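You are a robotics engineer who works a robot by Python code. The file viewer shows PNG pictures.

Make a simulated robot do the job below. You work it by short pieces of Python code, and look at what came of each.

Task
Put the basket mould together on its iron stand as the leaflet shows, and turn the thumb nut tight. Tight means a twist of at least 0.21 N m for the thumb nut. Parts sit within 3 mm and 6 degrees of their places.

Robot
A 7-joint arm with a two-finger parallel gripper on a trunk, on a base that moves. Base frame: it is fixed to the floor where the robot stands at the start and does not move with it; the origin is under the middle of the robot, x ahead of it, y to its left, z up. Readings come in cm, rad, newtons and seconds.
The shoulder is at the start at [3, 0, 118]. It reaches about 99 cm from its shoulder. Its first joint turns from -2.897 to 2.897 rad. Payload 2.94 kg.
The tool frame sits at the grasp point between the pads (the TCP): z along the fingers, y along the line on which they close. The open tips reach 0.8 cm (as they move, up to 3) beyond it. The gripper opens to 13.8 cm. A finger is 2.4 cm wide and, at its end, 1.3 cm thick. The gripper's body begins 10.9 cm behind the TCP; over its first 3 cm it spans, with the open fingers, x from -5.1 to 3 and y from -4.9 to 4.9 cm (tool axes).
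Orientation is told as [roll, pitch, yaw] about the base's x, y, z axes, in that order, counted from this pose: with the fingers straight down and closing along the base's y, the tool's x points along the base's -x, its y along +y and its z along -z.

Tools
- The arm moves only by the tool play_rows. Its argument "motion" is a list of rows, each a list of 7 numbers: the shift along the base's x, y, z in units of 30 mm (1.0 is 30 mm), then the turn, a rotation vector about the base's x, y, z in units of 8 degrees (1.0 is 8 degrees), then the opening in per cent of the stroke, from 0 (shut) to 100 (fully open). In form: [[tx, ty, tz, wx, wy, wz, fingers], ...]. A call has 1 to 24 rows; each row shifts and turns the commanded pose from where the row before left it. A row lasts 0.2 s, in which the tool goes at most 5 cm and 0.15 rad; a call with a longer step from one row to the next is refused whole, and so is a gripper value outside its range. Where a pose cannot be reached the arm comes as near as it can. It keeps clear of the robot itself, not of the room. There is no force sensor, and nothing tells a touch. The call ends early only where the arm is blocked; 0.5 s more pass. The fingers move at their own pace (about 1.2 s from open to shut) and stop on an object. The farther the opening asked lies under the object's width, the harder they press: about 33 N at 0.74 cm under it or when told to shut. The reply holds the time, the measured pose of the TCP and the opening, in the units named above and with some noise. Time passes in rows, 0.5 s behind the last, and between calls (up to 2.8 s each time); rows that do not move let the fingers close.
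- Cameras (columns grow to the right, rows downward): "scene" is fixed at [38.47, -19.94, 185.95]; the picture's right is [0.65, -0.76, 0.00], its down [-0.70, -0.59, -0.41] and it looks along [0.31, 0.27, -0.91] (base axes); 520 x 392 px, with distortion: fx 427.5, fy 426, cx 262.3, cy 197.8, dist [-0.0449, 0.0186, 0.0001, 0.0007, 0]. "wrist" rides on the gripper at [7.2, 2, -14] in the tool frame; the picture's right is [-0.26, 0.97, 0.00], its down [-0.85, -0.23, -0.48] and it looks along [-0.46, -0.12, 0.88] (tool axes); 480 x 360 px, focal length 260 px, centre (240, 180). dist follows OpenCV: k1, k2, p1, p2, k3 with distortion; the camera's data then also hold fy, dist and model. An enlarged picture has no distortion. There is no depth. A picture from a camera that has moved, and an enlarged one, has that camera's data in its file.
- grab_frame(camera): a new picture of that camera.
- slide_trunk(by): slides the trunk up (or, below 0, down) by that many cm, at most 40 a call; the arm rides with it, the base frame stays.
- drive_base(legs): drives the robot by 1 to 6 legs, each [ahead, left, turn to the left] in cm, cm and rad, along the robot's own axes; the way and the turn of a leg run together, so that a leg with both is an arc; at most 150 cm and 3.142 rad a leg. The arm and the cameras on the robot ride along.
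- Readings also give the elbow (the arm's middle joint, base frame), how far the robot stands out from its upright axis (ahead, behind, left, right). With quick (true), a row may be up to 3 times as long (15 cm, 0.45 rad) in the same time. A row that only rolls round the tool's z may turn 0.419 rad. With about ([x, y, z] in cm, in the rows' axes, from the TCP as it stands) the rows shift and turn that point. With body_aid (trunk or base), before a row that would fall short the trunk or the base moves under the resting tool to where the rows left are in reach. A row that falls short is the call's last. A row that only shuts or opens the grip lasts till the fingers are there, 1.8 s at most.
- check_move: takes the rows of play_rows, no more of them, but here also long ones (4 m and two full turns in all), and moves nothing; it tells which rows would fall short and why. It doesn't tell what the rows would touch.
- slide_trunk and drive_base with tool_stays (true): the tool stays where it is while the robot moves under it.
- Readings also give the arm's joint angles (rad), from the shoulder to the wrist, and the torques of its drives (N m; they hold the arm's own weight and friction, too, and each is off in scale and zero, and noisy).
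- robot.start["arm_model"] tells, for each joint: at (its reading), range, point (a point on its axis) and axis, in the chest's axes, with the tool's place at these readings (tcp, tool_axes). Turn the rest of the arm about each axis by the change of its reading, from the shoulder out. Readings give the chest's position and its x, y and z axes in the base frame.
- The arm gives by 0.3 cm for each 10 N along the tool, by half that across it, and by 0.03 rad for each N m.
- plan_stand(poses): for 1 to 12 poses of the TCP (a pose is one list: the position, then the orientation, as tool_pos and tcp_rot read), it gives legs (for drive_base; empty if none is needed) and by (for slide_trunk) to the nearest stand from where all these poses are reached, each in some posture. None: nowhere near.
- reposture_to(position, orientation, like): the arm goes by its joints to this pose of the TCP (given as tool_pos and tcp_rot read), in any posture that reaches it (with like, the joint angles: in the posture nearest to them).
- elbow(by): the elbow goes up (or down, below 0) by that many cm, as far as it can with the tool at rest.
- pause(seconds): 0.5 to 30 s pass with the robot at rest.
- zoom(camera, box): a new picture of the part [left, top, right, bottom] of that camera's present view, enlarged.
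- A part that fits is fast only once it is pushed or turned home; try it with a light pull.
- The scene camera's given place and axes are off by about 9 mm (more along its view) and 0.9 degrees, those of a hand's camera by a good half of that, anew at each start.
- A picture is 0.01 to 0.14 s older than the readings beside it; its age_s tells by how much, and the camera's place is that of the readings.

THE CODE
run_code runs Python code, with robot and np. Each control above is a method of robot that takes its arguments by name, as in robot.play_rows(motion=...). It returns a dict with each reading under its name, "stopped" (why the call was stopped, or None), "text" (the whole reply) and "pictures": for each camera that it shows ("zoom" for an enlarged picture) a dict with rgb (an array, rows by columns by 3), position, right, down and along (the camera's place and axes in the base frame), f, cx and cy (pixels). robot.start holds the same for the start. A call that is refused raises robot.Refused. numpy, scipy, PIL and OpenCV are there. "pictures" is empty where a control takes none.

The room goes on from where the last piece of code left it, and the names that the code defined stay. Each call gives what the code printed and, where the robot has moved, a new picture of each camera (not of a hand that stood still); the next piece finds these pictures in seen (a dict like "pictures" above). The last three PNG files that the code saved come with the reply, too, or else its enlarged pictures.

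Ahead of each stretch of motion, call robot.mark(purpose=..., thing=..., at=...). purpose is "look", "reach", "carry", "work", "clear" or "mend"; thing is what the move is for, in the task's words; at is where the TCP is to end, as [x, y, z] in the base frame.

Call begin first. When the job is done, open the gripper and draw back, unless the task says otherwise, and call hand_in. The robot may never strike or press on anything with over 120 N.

Request:
begin()

```text
The code runs in /workdir/runs/start0.
time_s: 0.0
tool_pos: [34.51, 26.11, 111.58]
tcp_rot: [0.0, 0.0, -0.001]
gripper_width: 13.8
joint angles: [-0.138, 0.178, 0.613, 1.936, -0.117, 1.063, 0.799]
joint torques: [0.73, -6.4, 0.74, -10.56, 0.01, -0.06, -0.05]
elbow: [11.5, 3.25, 152.64]
trunk travel left (down, up): [-40.0, 5.4]
robot x, y, heading: [0.02, -0.04, -0.0]
stands out: [39.6, 28.3, 35.4, 28.3]
chest position: [0.13, -0.03, 117.97]
chest axes: [[1.0, 0.0, 0.0], [0.0, 1.0, 0.0], [0.0, 0.0, 1.0]]
at 0 s; pictures: scene, wrist
```

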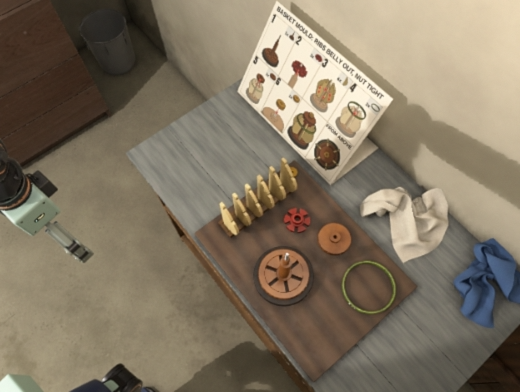

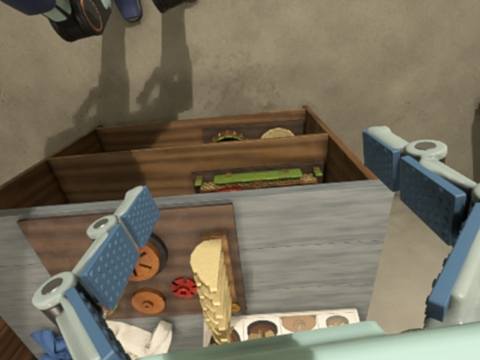

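```python
from PIL import Image
import json
print(robot.start.keys())
for k,v in robot.start['pictures'].items():
    print(k,{a:(b if a!='rgb' else b.shape) for a,b in v.items()})
print(robot.start['arm_model'])
def Z(cam,box,name):
    r=robot.zoom(camera=cam,box=box)
    p=r['pictures']['zoom']
    Image.fromarray(p['rgb']).save(name+'.png')
    return p
z1=Z('scene',[230,0,400,190],'z1')
z2=Z('scene',[205,145,405,325],'z2')
print({a:(b if a!='rgb' else b.shape) for a,b in z1.items()})
```

```text
dict_keys(['stopped', 'text', 'time_s', 'tool_pos', 'tcp_rot', 'gripper_width', 'joint angles', 'joint torques', 'elbow', 'trunk travel left (down, up)', 'robot x, y, heading', 'stands out', 'chest position', 'chest axes', 'pictures', 'arm_model'])
scene {'position': array([ 38.47, -19.94, 185.95]), 'right': array([ 0.6467, -0.7627,  0.    ]), 'down': array([-0.6952, -0.5895, -0.4113]), 'along': array([ 0.3137,  0.266 , -0.9115]), 'f': 427.5, 'cx': 262.3, 'cy': 197.8, 'fy': 426.0, 'dist': array([-0.0449,  0.0186,  0.0001,  0.0007,  0.    ]), 'model': 'radial', 'age_s': 0.038, 'rgb': (392, 520, 3)}
wrist {'position': array([ 27.21,  27.93, 125.6 ]), 'right': array([2.611e-01, 9.654e-01, 1.000e-04]), 'down': array([ 0.8497, -0.2298,  0.4746]), 'along': array([ 0.4582, -0.1238, -0.8803]), 'f': 260.5, 'cx': 240.0, 'cy': 180.0, 'age_s': 0.05, 'rgb': (360, 480, 3)}
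{'at': [-0.13753, 0.17837, 0.61313, 1.93522, -0.11711, 1.06291, 0.80023], 'range': [[-2.86234, 2.86234], [-1.46608, 2.05949], [-2.56563, 2.56563], [0.03491, 2.56563], [-2.86234, 2.86234], [-2.00713, 2.00713], [-3.00197, 3.00197]], 'point': [[3.0, 0.0, -14.0], [3.0, 0.0, 0.0], [4.9, 0.26, 10.63], [11.78, 3.2, 34.93], [20.04, 11.13, 32.45], [34.52, 26.05, 20.88], [34.52, 26.05, 13.88]], 'axis': [[0.0, 0.0, -1.0], [-0.1371, 0.9906, 0.0], [0.1757, 0.0243, 0.9841], [-0.673, 0.7326, 0.102], [0.6087, 0.6269, -0.4863], [-0.7175, 0.6966, 0.0], [0.0001, 0.0, -1.0]], 'slides': [False, False, False, False, False, False, False], 'tcp': [34.53, 26.05, -6.32], 'tool_axes': [[-1.0, 0.0, -0.0001], [0.0, 1.0, 0.0], [0.0001, 0.0, -1.0]]}
{'position': array([ 38.47, -19.94, 185.95]), 'right': array([ 0.6467, -0.7627,  0.    ]), 'down': array([-0.6952, -0.5895, -0.4113]), 'along': array([ 0.3137,  0.266 , -0.9115]), 'f': 866.8, 'cx': 151.8, 'cy': 407.5, 'age_s': 0.038, 'rgb': (392, 520, 3)}
at 0 s; pictures: z1.png, z2.png
```

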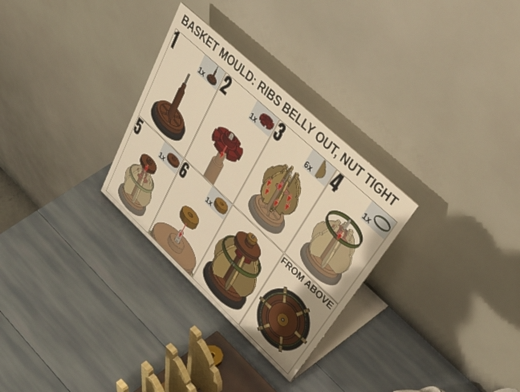

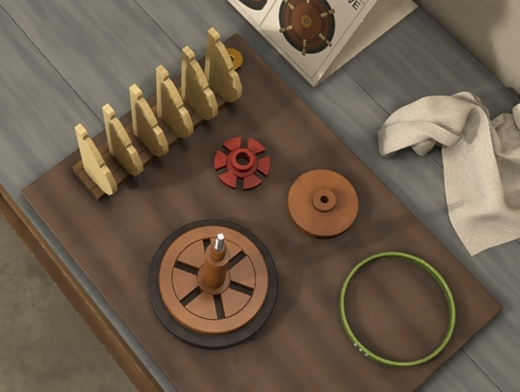

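```python
def Zs(cam,box,name,s=2):
    r=robot.zoom(camera=cam,box=box)
    p=r['pictures']['zoom']
    im=Image.fromarray(p['rgb']); im=im.resize((im.width*s,im.height*s),Image.LANCZOS); im.save(name+'.png')
    return p
a=Zs('scene',[245,10,332,75],'z1')
b=Zs('scene',[300,60,387,145],'z2')
c=Zs('scene',[236,65,323,150],'z3')
```

```text
at 0 s; pictures: z1.png, z2.png, z3.png
```

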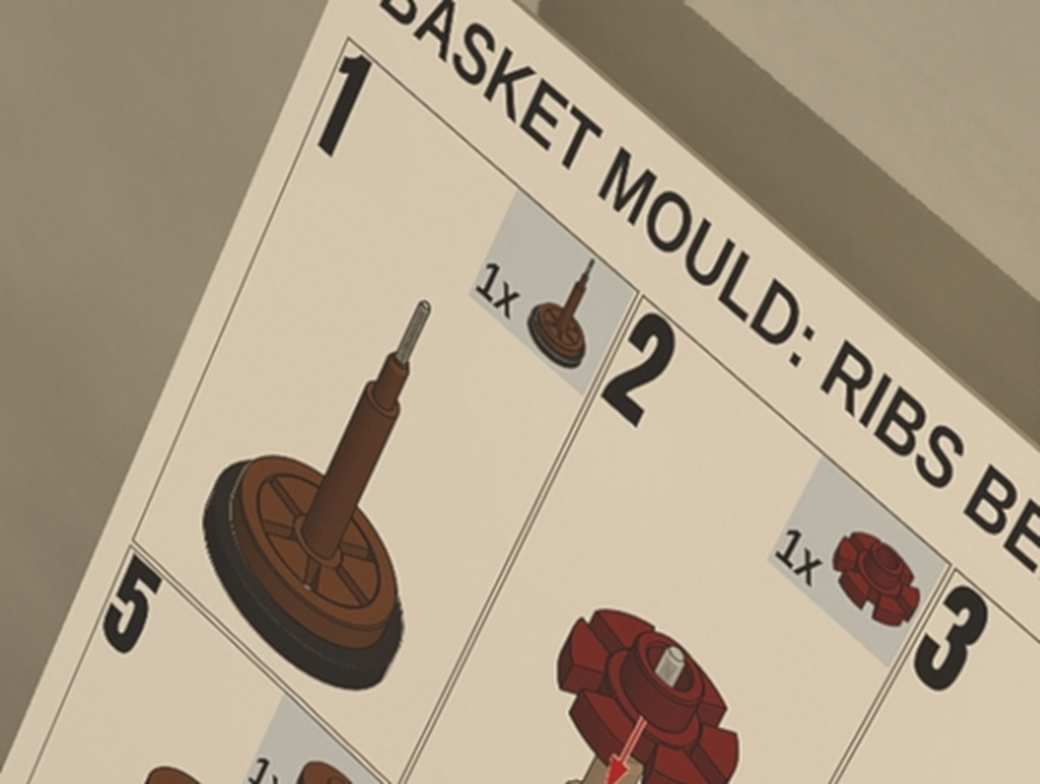

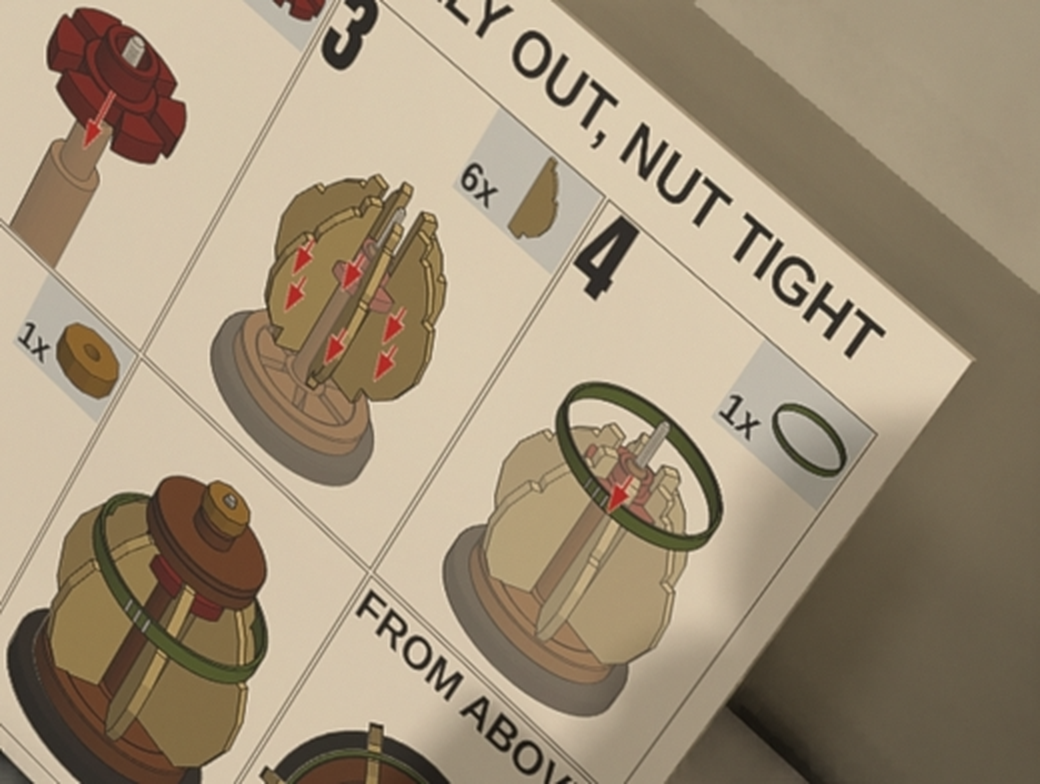

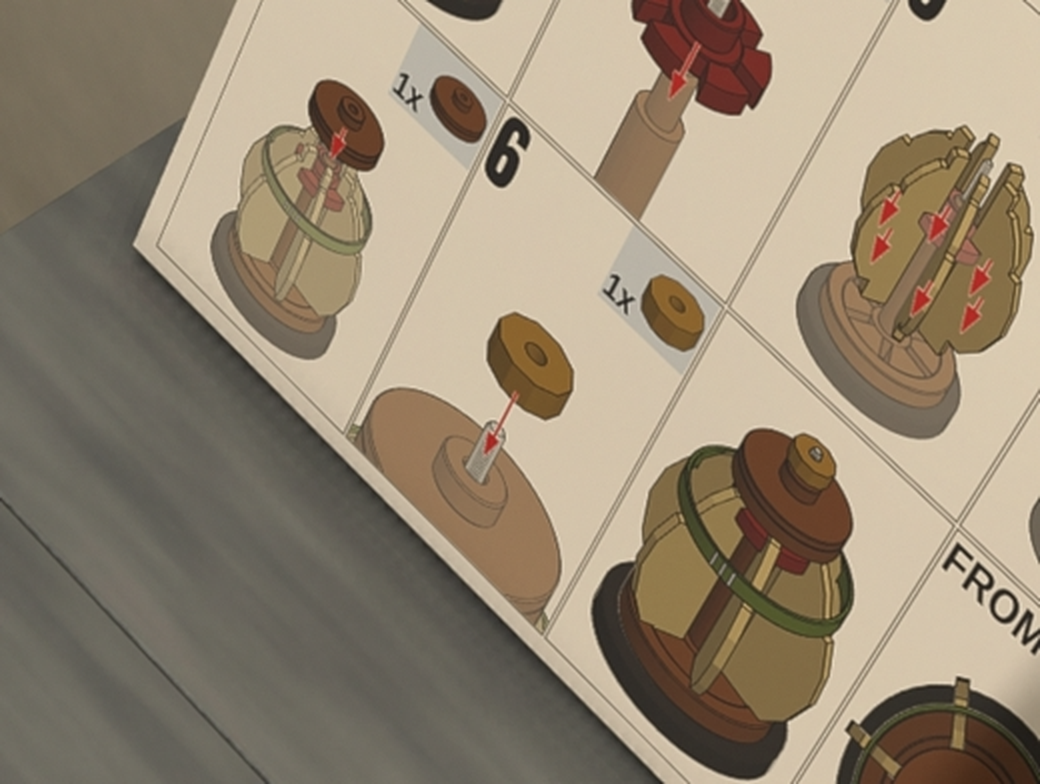

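```python
a=Zs('scene',[278,105,365,180],'z1')
b=Zs('scene',[215,155,302,240],'z2')
c=Zs('scene',[245,240,332,310],'z3')
```

```text
at 0 s; pictures: z1.png, z2.png, z3.png
```

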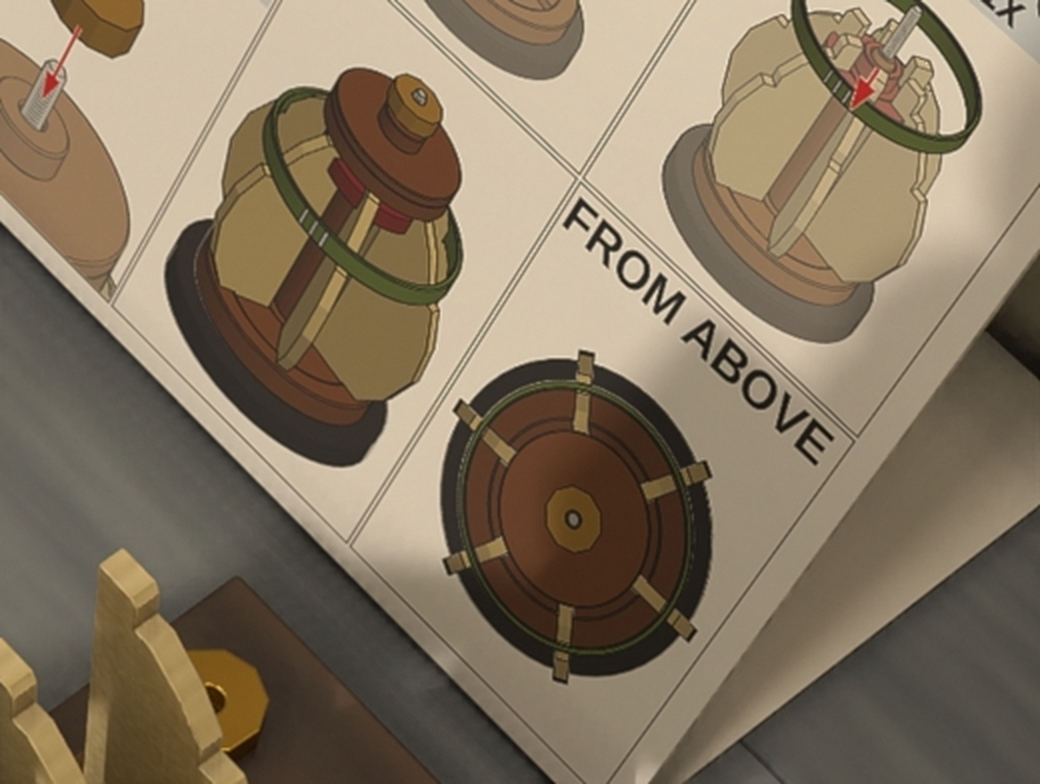

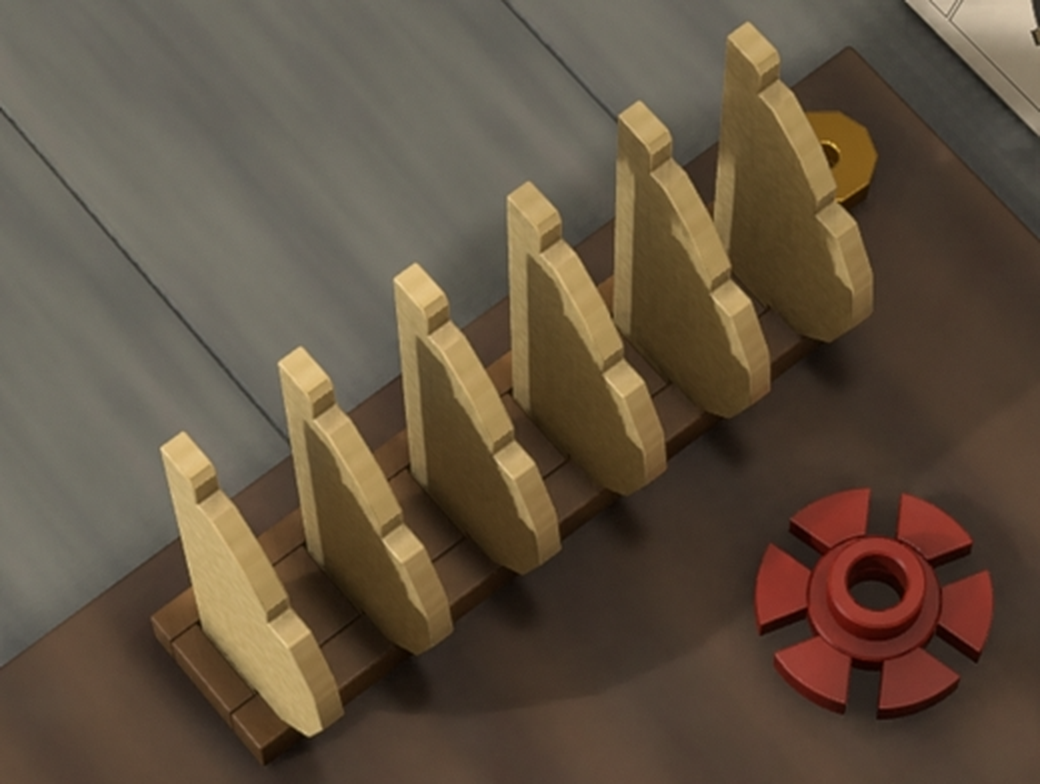

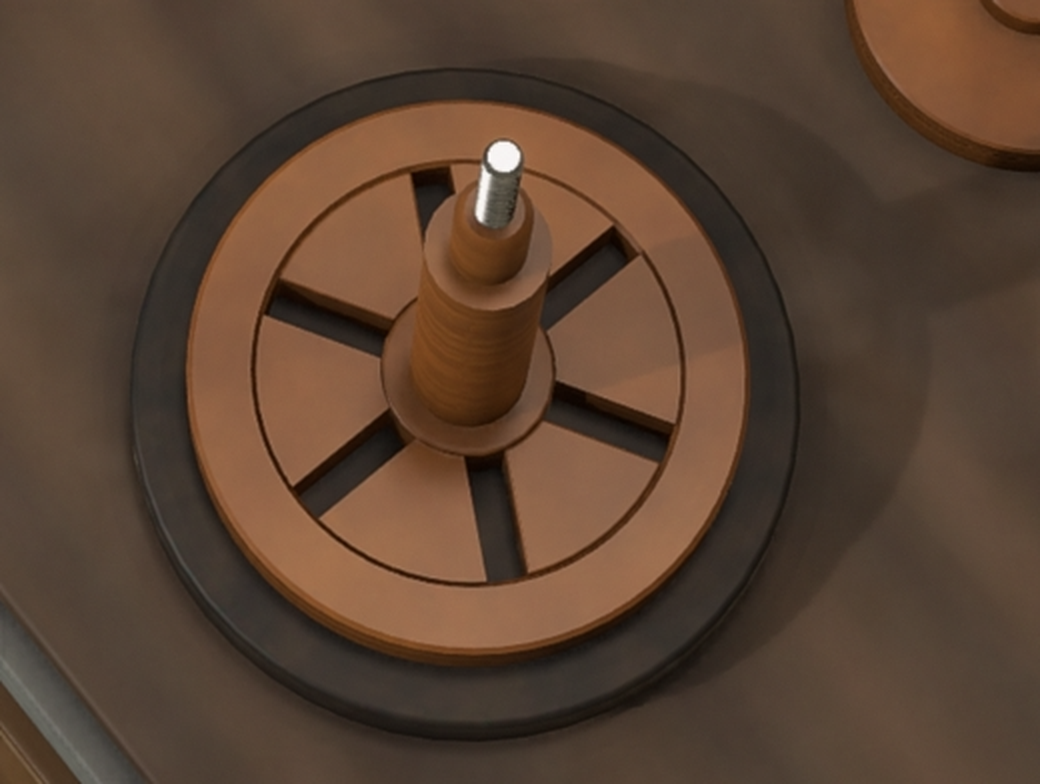

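```python
a=Zs('scene',[275,195,362,260],'z1')
b=Zs('scene',[325,253,412,318],'z2')
c=Zs('wrist',[100,200,280,350],'z3')
```

```text
at 0 s; pictures: z1.png, z2.png, z3.png
```

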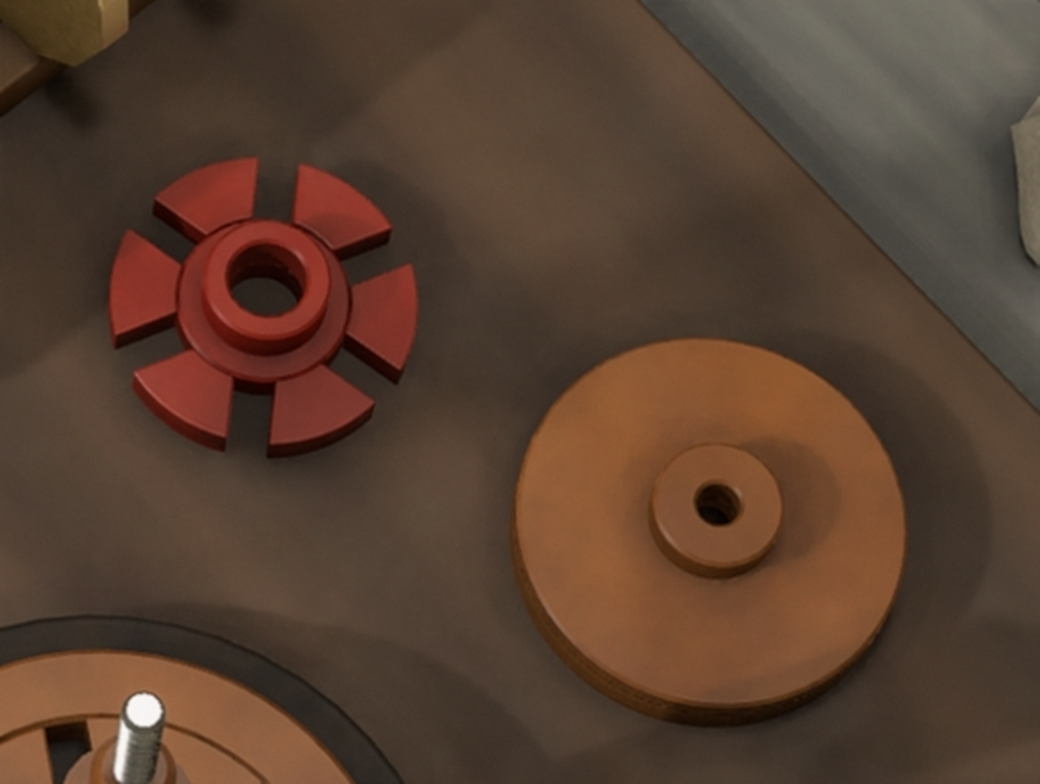

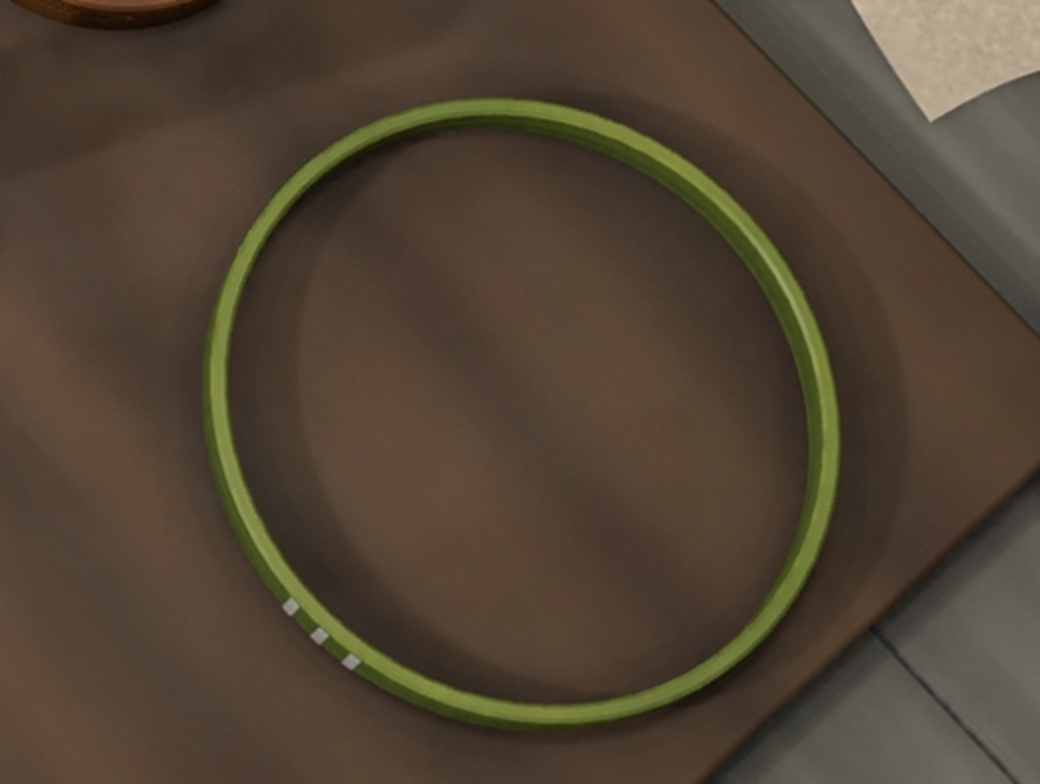

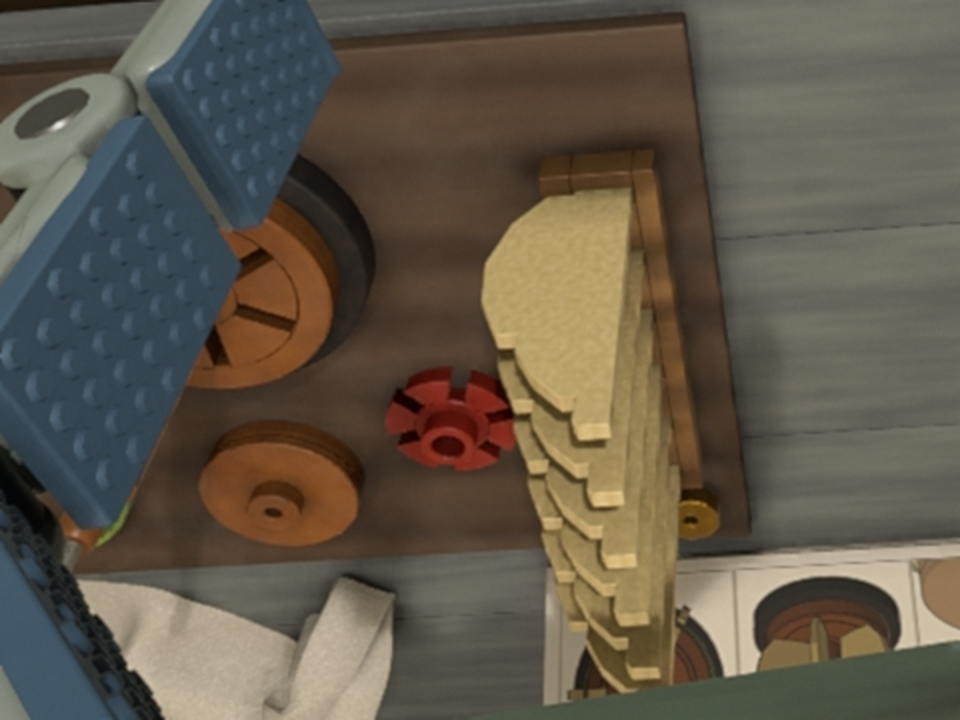

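```python
import cv2, pickle
from scipy.spatial.transform import Rotation as Rot
from scipy.optimize import least_squares
np.set_printoptions(precision=3,suppress=True,linewidth=150)
def ray(p,u,v):
    if 'dist' in p and p.get('dist') is not None:
        K=np.array([[p['f'],0,p['cx']],[0,p['fy'],p['cy']],[0,0,1]])
        x,y=cv2.undistortPoints(np.array([[[u,v]]],float),K,np.array(p['dist']))[0,0]
    else:
        x=(u-p['cx'])/p['f']; y=(v-p['cy'])/p['f']
    d=x*np.array(p['right'])+y*np.array(p['down'])+np.array(p['along'])
    return np.array(p['position'],float),d/np.linalg.norm(d)
def tri(*rs):
    A=np.zeros((3,3));b=np.zeros(3)
    for o,d in rs:
        M=np.eye(3)-np.outer(d,d);A+=M;b+=M@o
    X=np.linalg.solve(A,b)
    return X,[round(float(np.linalg.norm(np.cross(X-o,d))),2) for o,d in rs]
def onz(r,z):
    o,d=r; return o+d*(z-o[2])/d[2]
def proj(p,X):
    X=np.asarray(X,float)-p['position']
    z=X@np.array(p['along'])
    return np.stack([p['cx']+p['f']*(X@np.array(p['right']))/z,p['cy']+p['f']*(X@np.array(p['down']))/z],-1)
# a: collar/cap zoom, c: wrist zoom (coordinates from 2x images)
S_cc=a; S_hoop=b; W0=c
S_rib=Zs('scene',[215,155,302,240],'t1'); S_st=Zs('scene',[245,240,332,310],'t2')
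def r2(p,u,v): return ray(p,(u+.5)/2-.5,(v+.5)/2-.5)
print('collar top',tri(r2(S_cc,265,281),r2(W0,448,444)))
print('cap top',tri(r2(S_cc,717,503),r2(W0,272,512)))
print('nut',tri(r2(S_rib,826,155),r2(W0,692,520)))
print('rib1 top',tri(r2(S_rib,189,461),r2(W0,592,432)))
print('rib2 top',tri(r2(S_rib,306,374),r2(W0,605,499)))
print('rib3 top',tri(r2(S_rib,421,290),r2(W0,619,561)))
print('rib4 top',tri(r2(S_rib,534,208),r2(W0,631,619)))
print('board far corner',tri(r2(S_rib,850,46),r2(W0,750,531)))
print('rack near corner',tri(r2(S_rib,152,620),r2(W0,655,165)))
print(robot.start['pictures']['wrist']['position'], W0['f'],W0['cx'],W0['cy'])
import os; os.remove('t1.png'); os.remove('t2.png')
```

```text
collar top (array([75.952, -0.072, 82.253]), [0.49, 0.49])
cap top (array([ 78.092, -10.703,  82.617]), [0.49, 0.49])
nut (array([86.174,  9.929, 81.347]), [0.53, 0.53])
rib1 top (array([62.877, 13.047, 94.448]), [0.47, 0.47])
rib2 top (array([66.59 , 12.384, 94.448]), [0.44, 0.44])
rib3 top (array([70.333, 11.748, 94.395]), [0.46, 0.46])
rib4 top (array([74.06 , 11.083, 94.37 ]), [0.47, 0.47])
board far corner (array([90.366, 12.193, 79.62 ]), [0.47, 0.47])
rack near corner (array([61.98 , 15.118, 81.359]), [0.43, 0.43])
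[ 27.21  27.93 125.6 ] 625.2 360.0 -48.0
at 0 s; pictures: 013_zoom.png, 014_zoom.png
```

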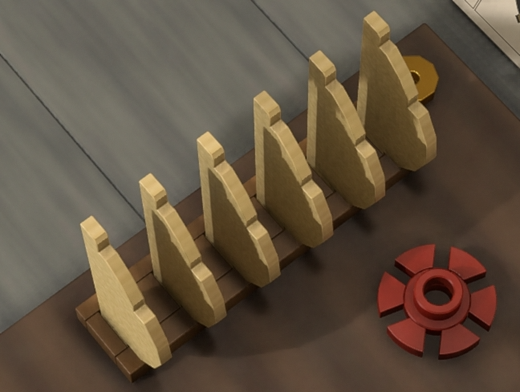

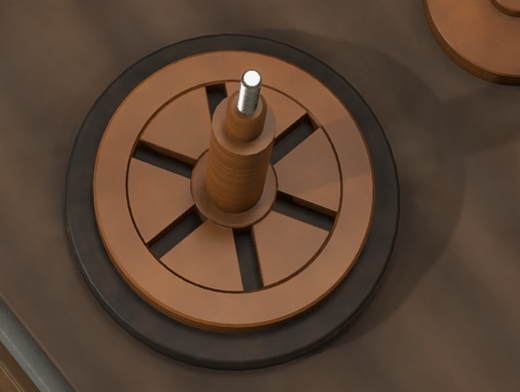

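```python
def P(p,u,v,z): return onz(r2(p,u,v),z)
def circ(pts):
    pts=np.array(pts)[:,:2]
    A=np.c_[2*pts,np.ones(len(pts))]; s=np.linalg.lstsq(A,(pts**2).sum(1),rcond=None)[0]
    r=np.sqrt(s[2]+s[0]**2+s[1]**2)
    return s[:2],round(r,3),round(float(np.std(np.linalg.norm(pts-s[:2],axis=1))),3)
zb=79.8
print('wood base top', circ([P(S_st,*q,83) for q in [(188,370),(465,101),(748,380),(480,651),(270,180),(660,575)]]))
print('inner', circ([P(S_st,*q,83) for q in [(252,370),(465,160),(684,375),(470,585)]]))
print('hub', circ([P(S_st,*q,83) for q in [(382,370),(554,370),(470,455)]]))
print('iron', circ([P(S_st,*q,81.5) for q in [(132,390),(460,69),(799,400)]]))
cs=circ([P(S_st,*q,83) for q in [(252,370),(465,160),(684,375),(470,585)]])[0]
ax=(np.r_[cs,0],np.array([0,0,1.]))
for n,q in dict(tip=(503,157),stud0=(492,215),shoulder=(488,248)).items(): print(n,tri(r2(S_st,*q),ax))
print('slots')
for q in [(431,170),(627,240),(664,443),(507,577),(307,503),(273,297)]:
    X=P(S_st,*q,83)[:2]-cs; print(np.linalg.norm(X),np.degrees(np.arctan2(X[1],X[0])))
print('slot w',np.linalg.norm(P(S_st,486,582,83)-P(S_st,527,573,83)))
print('collar',circ([P(S_cc,*q,81) for q in [(110,300),(256,158),(417,300),(300,448),(180,432),(350,185)]]))
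print('collar boss',circ([P(S_cc,*q,82.2) for q in [(203,283),(265,221),(329,283),(266,340)]]))
print('collar hole',circ([P(S_cc,*q,82.2) for q in [(225,281),(265,243),(306,281),(266,318)]]))
cc=circ([P(S_cc,*q,81) for q in [(110,300),(256,158),(417,300),(300,448),(180,432),(350,185)]])[0]
for q in [(279,161),(402,247),(387,386),(247,446),(125,354),(141,215)]:
    X=P(S_cc,*q,81)[:2]-cc; print(np.linalg.norm(X),np.degrees(np.arctan2(X[1],X[0])))
print('cap',circ([P(S_cc,*q,81.6) for q in [(516,510),(705,339),(905,530),(720,706)]]))
print('cap boss',circ([P(S_cc,*q,82.6) for q in [(653,503),(716,443),(782,505),(718,565)]]))
print('cap hole',circ([P(S_cc,*q,82.6) for q in [(694,503),(717,482),(741,503),(717,525)]]))
print('hoop out',circ([P(S_hoop,*q,80.8) for q in [(210,370),(500,98),(839,440),(560,722)]]))
print('hoop in',circ([P(S_hoop,*q,80.8) for q in [(226,370),(500,113),(821,440),(560,705)]]))
print('rib tops',[P(S_rib,*q,94.4) for q in [(189,461),(306,374),(421,290),(534,208),(645,128),(753,50)]])
print('rib top corners',[P(S_rib,*q,94.4) for q in [(162,446),(183,432),(216,467),(194,483)]])
```

```text
wood base top (array([61.821, -7.041]), np.float64(6.145), 0.03)
inner (array([61.834, -7.039]), np.float64(4.761), 0.001)
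hub (array([61.815, -7.057]), np.float64(1.896), 0.0)
iron (array([61.788, -7.091]), np.float64(7.444), 0.0)
tip (array([61.817, -7.009, 98.997]), [0.04, 0.04])
stud0 (array([61.815, -7.005, 95.054]), [0.04, 0.04])
shoulder (array([61.825, -7.022, 92.698]), [0.02, 0.02])
slots
4.586827842283079 49.51440389685377
4.637649924953064 -10.795362582305204
4.572789898815859 -70.96127265412875
4.648093485482831 -130.4018342288906
4.647947001923853 170.1370160535563
4.5853612651822715 109.7008704820718
slot w 0.9134298155431154
collar (array([75.551, -0.479]), np.float64(3.461), 0.061)
collar boss (array([75.606, -0.408]), np.float64(1.388), 0.009)
collar hole (array([75.597, -0.404]), np.float64(0.883), 0.002)
3.453873257573678 32.36801592410828
3.4113617407663472 -26.368747503616003
3.2835641078588913 -85.68237091250543
3.3519192650344114 -147.51037160099415
3.286585697613976 151.3499664677635
3.3827995093038825 91.53626355915769
cap (array([ 77.668, -11.036]), np.float64(4.17), 0.01)
cap boss (array([ 77.679, -11.026]), np.float64(1.376), 0.001)
cap hole (array([ 77.684, -11.024]), np.float64(0.494), 0.008)
hoop out (array([ 73.299, -25.027]), np.float64(6.524), 0.001)
hoop in (array([ 73.29 , -25.011]), np.float64(6.181), 0.008)
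rib tops [array([62.548, 12.679, 94.4  ]), array([66.286, 12.032, 94.4  ]), array([70.001, 11.355, 94.4  ]), array([73.71 , 10.666, 94.4  ]), array([77.412,  9.966, 94.4  ]), array([81.085,  9.274, 94.4  ])]
rib top corners [array([62.41 , 13.485, 94.4  ]), array([63.044, 13.341, 94.4  ]), array([62.869, 12.044, 94.4  ]), array([62.182, 12.172, 94.4  ])]
at 0 s; pictures: none, as the robot has not moved
```

```python
S0=robot.start['pictures']['scene']; Wst=robot.start['pictures']['wrist']
print(tri(ray(S0,127,156),ray(Wst,391,180)))
for q in [(127,156),(200,245),(316,385),(195,234),(313,379),(416,286)]: print(q,onz(ray(S0,*q),79))
poses=[[86,10,84,0,0,0],[75.6,-.4,84,0,0,0],[73.3,-25,82,0,0,0],[62,-7,112,0,0,1.4],[62.5,12,110,0,0,1.39],[81,9,110,0,0,1.39],[81,9,95,0,0,1.39],[77.7,-11,84,0,0,0]]
r=robot.plan_stand(poses=poses); print(r['text'])
g=Zs('scene',[0,150,130,290],'z1')
g2=Zs('scene',[0,300,200,392],'z2')
g3=Zs('wrist',[0,0,480,360],'z3')
print(robot.grab_frame(camera='wrist').keys())
```

```text
(array([60.76 , 51.648, 76.744]), [0.44, 0.44])
(127, 156) [60.142 49.671 79.   ]
(200, 245) [54.351 14.915 79.   ]
(316, 385) [ 47.021 -28.911  79.   ]
(195, 234) [55.706 18.038 79.   ]
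(313, 379) [ 47.6   -27.589  79.   ]
(416, 286) [ 81.67  -34.187  79.   ]
legs: [[22.5, 0.0, 0.0]]
by: 0.0
dict_keys(['stopped', 'text', 'taken', 'pictures'])
at 0 s; pictures: scene, wrist, z1.png, z2.png, z3.png
```

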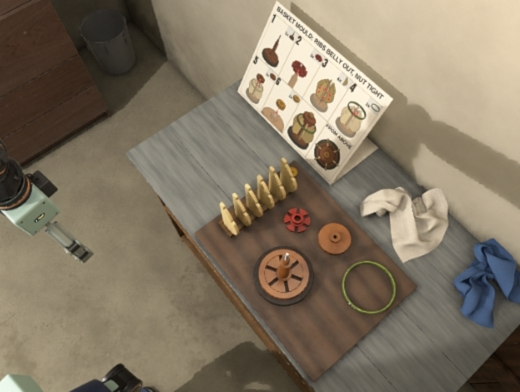

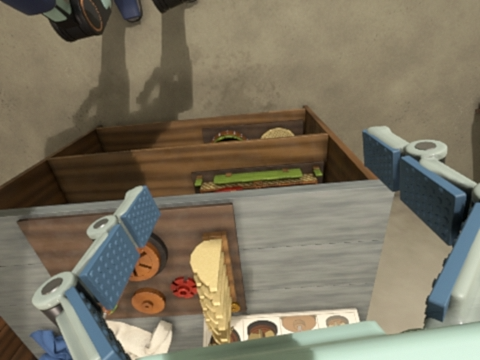

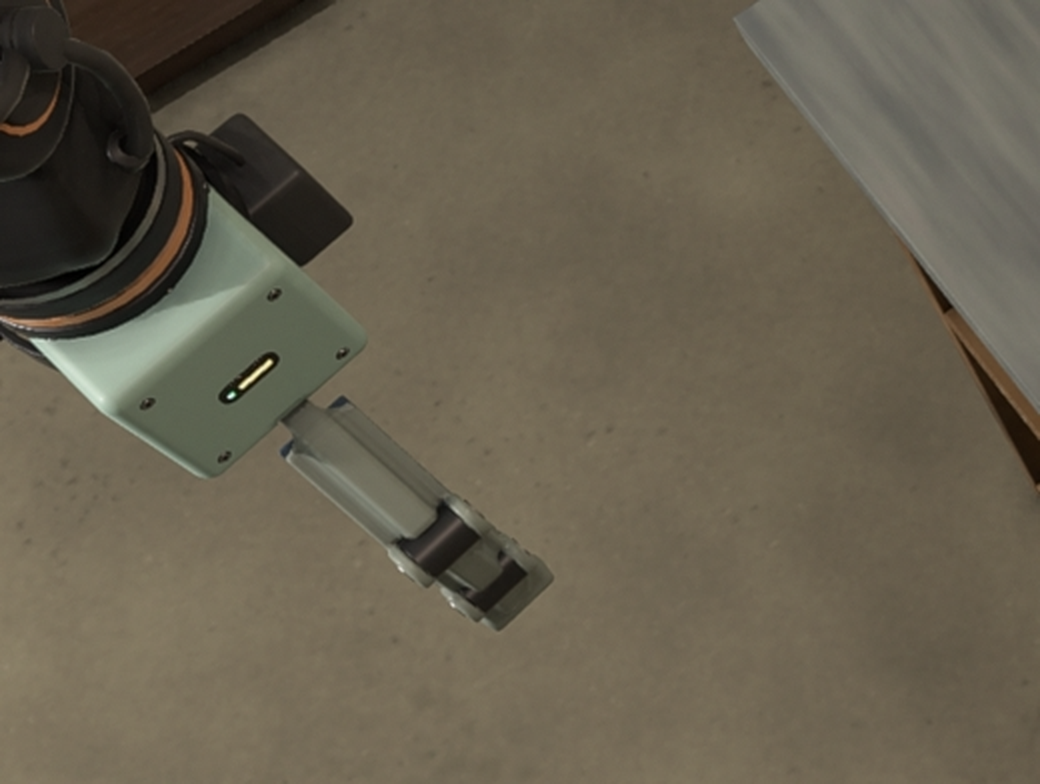

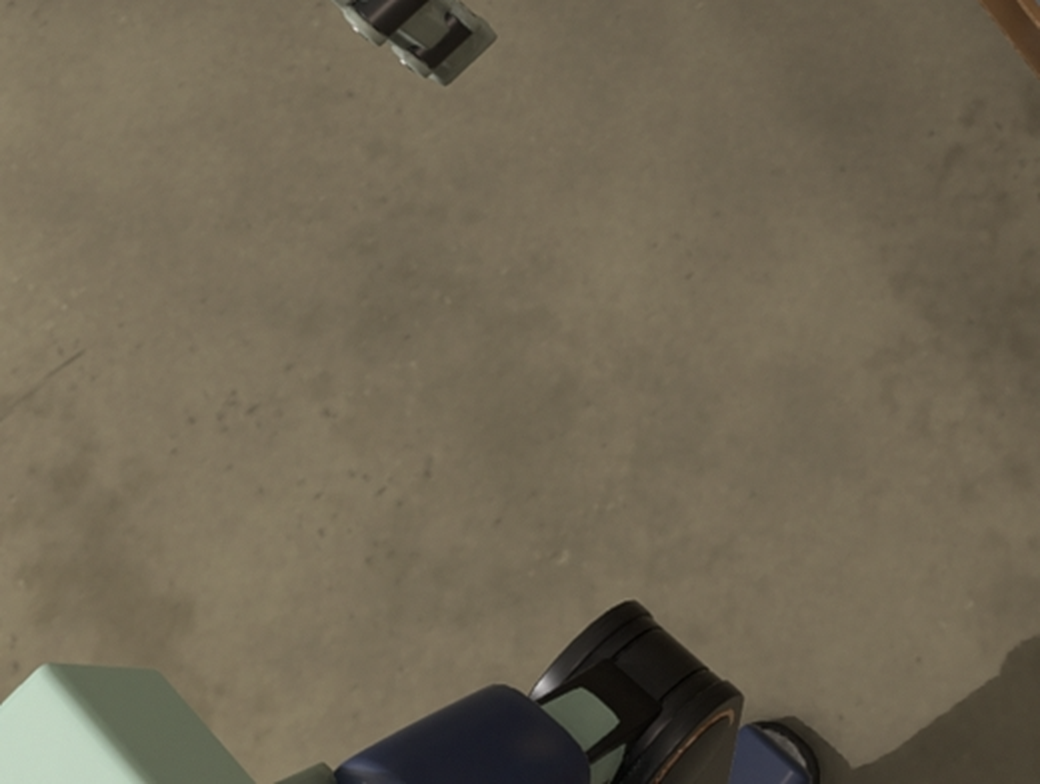

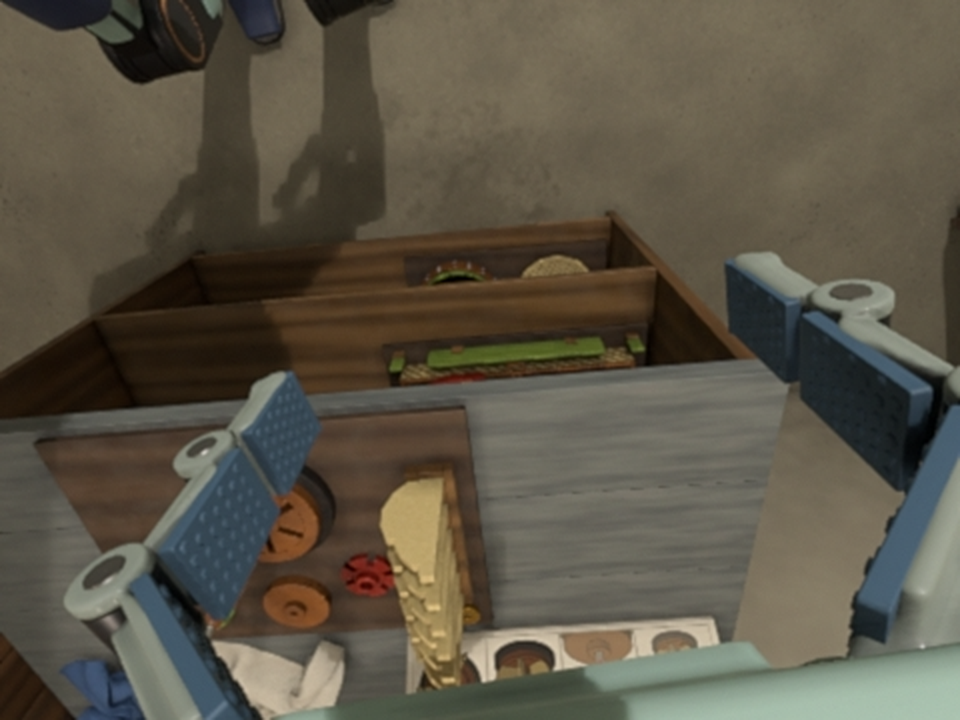

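```python
print('knee ring',tri(r2(g2,712,745),r2(g3,183,28)))
print('foot',tri(r2(g2,800,752),r2(g3,262,38)))
AM=robot.start['arm_model']
q0=np.array(AM['at']); PT=np.array(AM['point']); AX=np.array(AM['axis']); AX/=np.linalg.norm(AX,axis=1)[:,None]
RNG=np.array(AM['range'])
def fk(q):
    R=np.eye(3);t=np.zeros(3); pts=[]
    for i in range(7):
        pts.append(R@PT[i]+t)
        Ri=Rot.from_rotvec(AX[i]*(q[i]-q0[i])).as_matrix()
        t=R@(PT[i]-Ri@PT[i])+t; R=R@Ri
    return R@np.array(AM['tcp'])+t, R@np.array(AM['tool_axes']).T, np.array(pts)
R0=np.diag([-1.,1,-1])
def Rtool(rpy): return Rot.from_euler('xyz',rpy).as_matrix()@R0
def ik(p,R,qi,w=0.3):
    def f(q):
        a,b,_=fk(q); return np.r_[a-p,30*Rot.from_matrix(b@R.T).as_rotvec(),w*(q-qi)]
    s=least_squares(f,np.clip(qi,RNG[:,0]+1e-4,RNG[:,1]-1e-4),bounds=(RNG[:,0],RNG[:,1])); return s.x,np.linalg.norm(s.fun[:6])
for bx in (18,20):
  for p in [[86,10,84],[75.6,-.4,84],[73.3,-25,82],[62,-7,114],[62,-7,100],[62.5,12,110],[81,9,95]]:
    q,e=ik(np.array(p)-[bx,0,118],Rtool([0,0,0]),q0); print(bx,p,q,round(e,2))
```

```text
knee ring (array([17.017,  3.411, 70.616]), [0.63, 0.63])
foot (array([16.478,  3.323, 50.723]), [0.57, 0.57])
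18 [86, 10, 84] [ 0.002  1.225  0.343  0.963 -0.383  1.008  0.33 ] 0.01
18 [75.6, -0.4, 84] [ 0.24   0.953  0.334  1.572 -0.433  0.69   0.301] 0.0
18 [73.3, -25, 82] [ 0.667  1.064  0.347  1.404 -0.45   0.752 -0.154] 0.01
18 [62, -7, 114] [ 0.416  0.148  0.272  1.872 -0.044  1.128 -0.128] 0.01
18 [62, -7, 100] [ 0.51   0.37   0.396  2.054 -0.206  0.754  0.013] 0.01
18 [62.5, 12, 110] [ 0.135  0.252  0.481  1.885 -0.134  1.036  0.402] 0.0
18 [81, 9, 95] [ 0.078  0.9    0.387  1.293 -0.355  1.016  0.363] 0.01
20 [86, 10, 84] [ 0.017  1.164  0.341  1.098 -0.39   0.939  0.361] 0.01
20 [75.6, -0.4, 84] [ 0.247  0.916  0.33   1.657 -0.443  0.643  0.321] 0.0
20 [73.3, -25, 82] [ 0.693  1.028  0.346  1.489 -0.464  0.706 -0.145] 0.01
20 [62, -7, 114] [ 0.391  0.094  0.227  1.935 -0.024  1.115 -0.155] 0.01
20 [62, -7, 100] [ 0.515  0.324  0.384  2.12  -0.181  0.727 -0.014] 0.01
20 [62.5, 12, 110] [ 0.13   0.198  0.475  1.949 -0.106  1.018  0.393] 0.0
20 [81, 9, 95] [ 0.09   0.849  0.39   1.394 -0.354  0.968  0.382] 0.01
at 0 s; pictures: none, as the robot has not moved
```

```python
for i in range(4):
    r=robot.grab_frame(camera='wrist'); p=r['pictures']['wrist']; print(p['position'],p['right'],p['down'],p['along'])
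print(r['text'],r['taken'])
print(W0['position'],W0['along'],g3['position'],g3['along'])
print('wheel',onz(r2(g3,345,22),8),onz(r2(g3,390,3),8))
r=robot.check_move(motion=[[0,0,0,0,0,0,100]]); print(r)
```

```text
[ 27.21  27.93 125.6 ] [0.261 0.965 0.   ] [ 0.85  -0.23   0.475] [ 0.458 -0.124 -0.88 ]
[ 27.21  27.93 125.6 ] [0.261 0.965 0.   ] [ 0.85  -0.23   0.475] [ 0.458 -0.124 -0.88 ]
[ 27.21  27.93 125.6 ] [0.261 0.965 0.   ] [ 0.85  -0.23   0.475] [ 0.458 -0.124 -0.88 ]
[ 27.21  27.93 125.6 ] [0.261 0.965 0.   ] [ 0.85  -0.23   0.475] [ 0.458 -0.124 -0.88 ]
taken 
[ 27.21  27.93 125.6 ] [ 0.458 -0.124 -0.88 ] [ 27.21  27.93 125.6 ] [ 0.458 -0.124 -0.88 ]
wheel [11.206  5.613  8.   ] [10.613 14.882  8.   ]
{'stopped': None, 'text': 'every row is in reach', 'every row is in reach': '', 'pictures': {}}
at 0 s; pictures: scene, wrist
```

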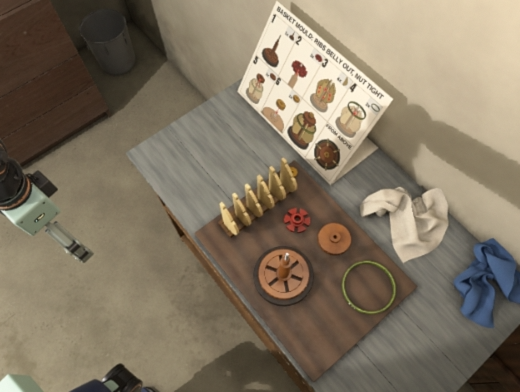

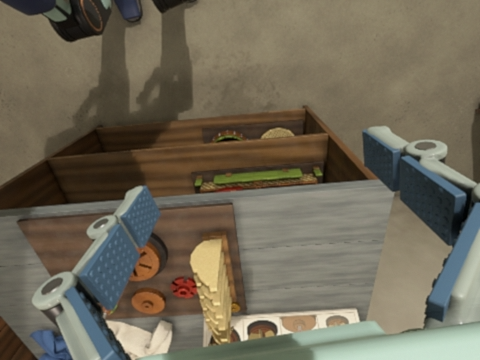

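```python
def ray(p,u,v):   # u,v: continuous pixel coordinates (corner based)
    x=(u-p['cx'])/p['f']; y=(v-p['cy'])/p['f']
    d=x*np.array(p['right'])+y*np.array(p['down'])+np.array(p['along'])
    return np.array(p['position'],float),d/np.linalg.norm(d)
def r2(p,u,v): return ray(p,(u+.5)/2,(v+.5)/2)
def mosaic(k=3,tiles=None):
    W,H=480//k,360//k; img=np.zeros((360*k,480*k,3),np.uint8)
    for i in range(k):
        for j in range(k):
            p=robot.zoom(camera='wrist',box=[i*W,j*H,(i+1)*W,(j+1)*H])['pictures']['zoom']
            img[j*360:(j+1)*360,i*480:(i+1)*480]=p['rgb']
            if i==0 and j==0: m=dict(p)
    m['rgb']=img; return m
VIEWS={}
def save(p,name,box=None,s=1):
    im=Image.fromarray(p['rgb'] if isinstance(p,dict) else p)
    if box: im=im.crop(box)
    if s!=1: im=im.resize((int(im.width*s),int(im.height*s)),Image.LANCZOS)
    im.save(name+'.png')
VIEWS['start']=mosaic(3); VIEWS['start']['rd']={k:robot.start[k] for k in ['tool_pos','tcp_rot','gripper_width']}
print({k:v for k,v in VIEWS['start'].items() if k!='rgb'})
SC={}
for n,bx in dict(stand=[240,238,334,309],collar=[272,195,359,260],hoop=[325,253,412,318],ribA=[210,178,297,243],ribB=[245,150,332,215]).items():
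    SC[n]=robot.zoom(camera='scene',box=bx)['pictures']['zoom']
robot.mark(purpose='reach',thing='red slotted collar',at=[57,20,111.6])
r=robot.drive_base(legs=[[18.7,1.0,-0.166]]); print(r['text'])
last=r
VIEWS['drive']=mosaic(3); VIEWS['drive']['rd']={k:r[k] for k in ['tool_pos','tcp_rot','gripper_width']}
save(VIEWS['drive'],'z1')
```

```text
{'position': array([ 27.21,  27.93, 125.6 ]), 'right': array([0.261, 0.965, 0.   ]), 'down': array([ 0.85 , -0.23 ,  0.475]), 'along': array([ 0.458, -0.124, -0.88 ]), 'f': 781.5, 'cx': 720.0, 'cy': 540.0, 'age_s': 0.05, 'rd': {'tool_pos': [34.51, 26.11, 111.58], 'tcp_rot': [0.0, 0.0, -0.001], 'gripper_width': 13.8}}
time_s: 1.8
tool_pos: [56.65, 19.62, 111.6]
tcp_rot: [0.0, -0.001, -0.162]
gripper_width: 13.8
joint angles: [-0.138, 0.178, 0.613, 1.936, -0.117, 1.063, 0.799]
joint torques: [0.27, -6.44, 0.72, -10.4, 0.03, 0.01, -0.03]
elbow: [30.32, 0.5, 152.54]
trunk travel left (down, up): [-40.0, 5.4]
robot x, y, heading: [18.08, -0.61, -0.163]
stands out: [39.7, 28.3, 35.4, 28.3]
chest position: [18.39, -0.57, 117.96]
chest axes: [[0.987, -0.1609, -0.0003], [0.1609, 0.987, 0.0], [0.0003, 0.0, 1.0]]
at 2 s; pictures: scene, wrist, z1.png
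```

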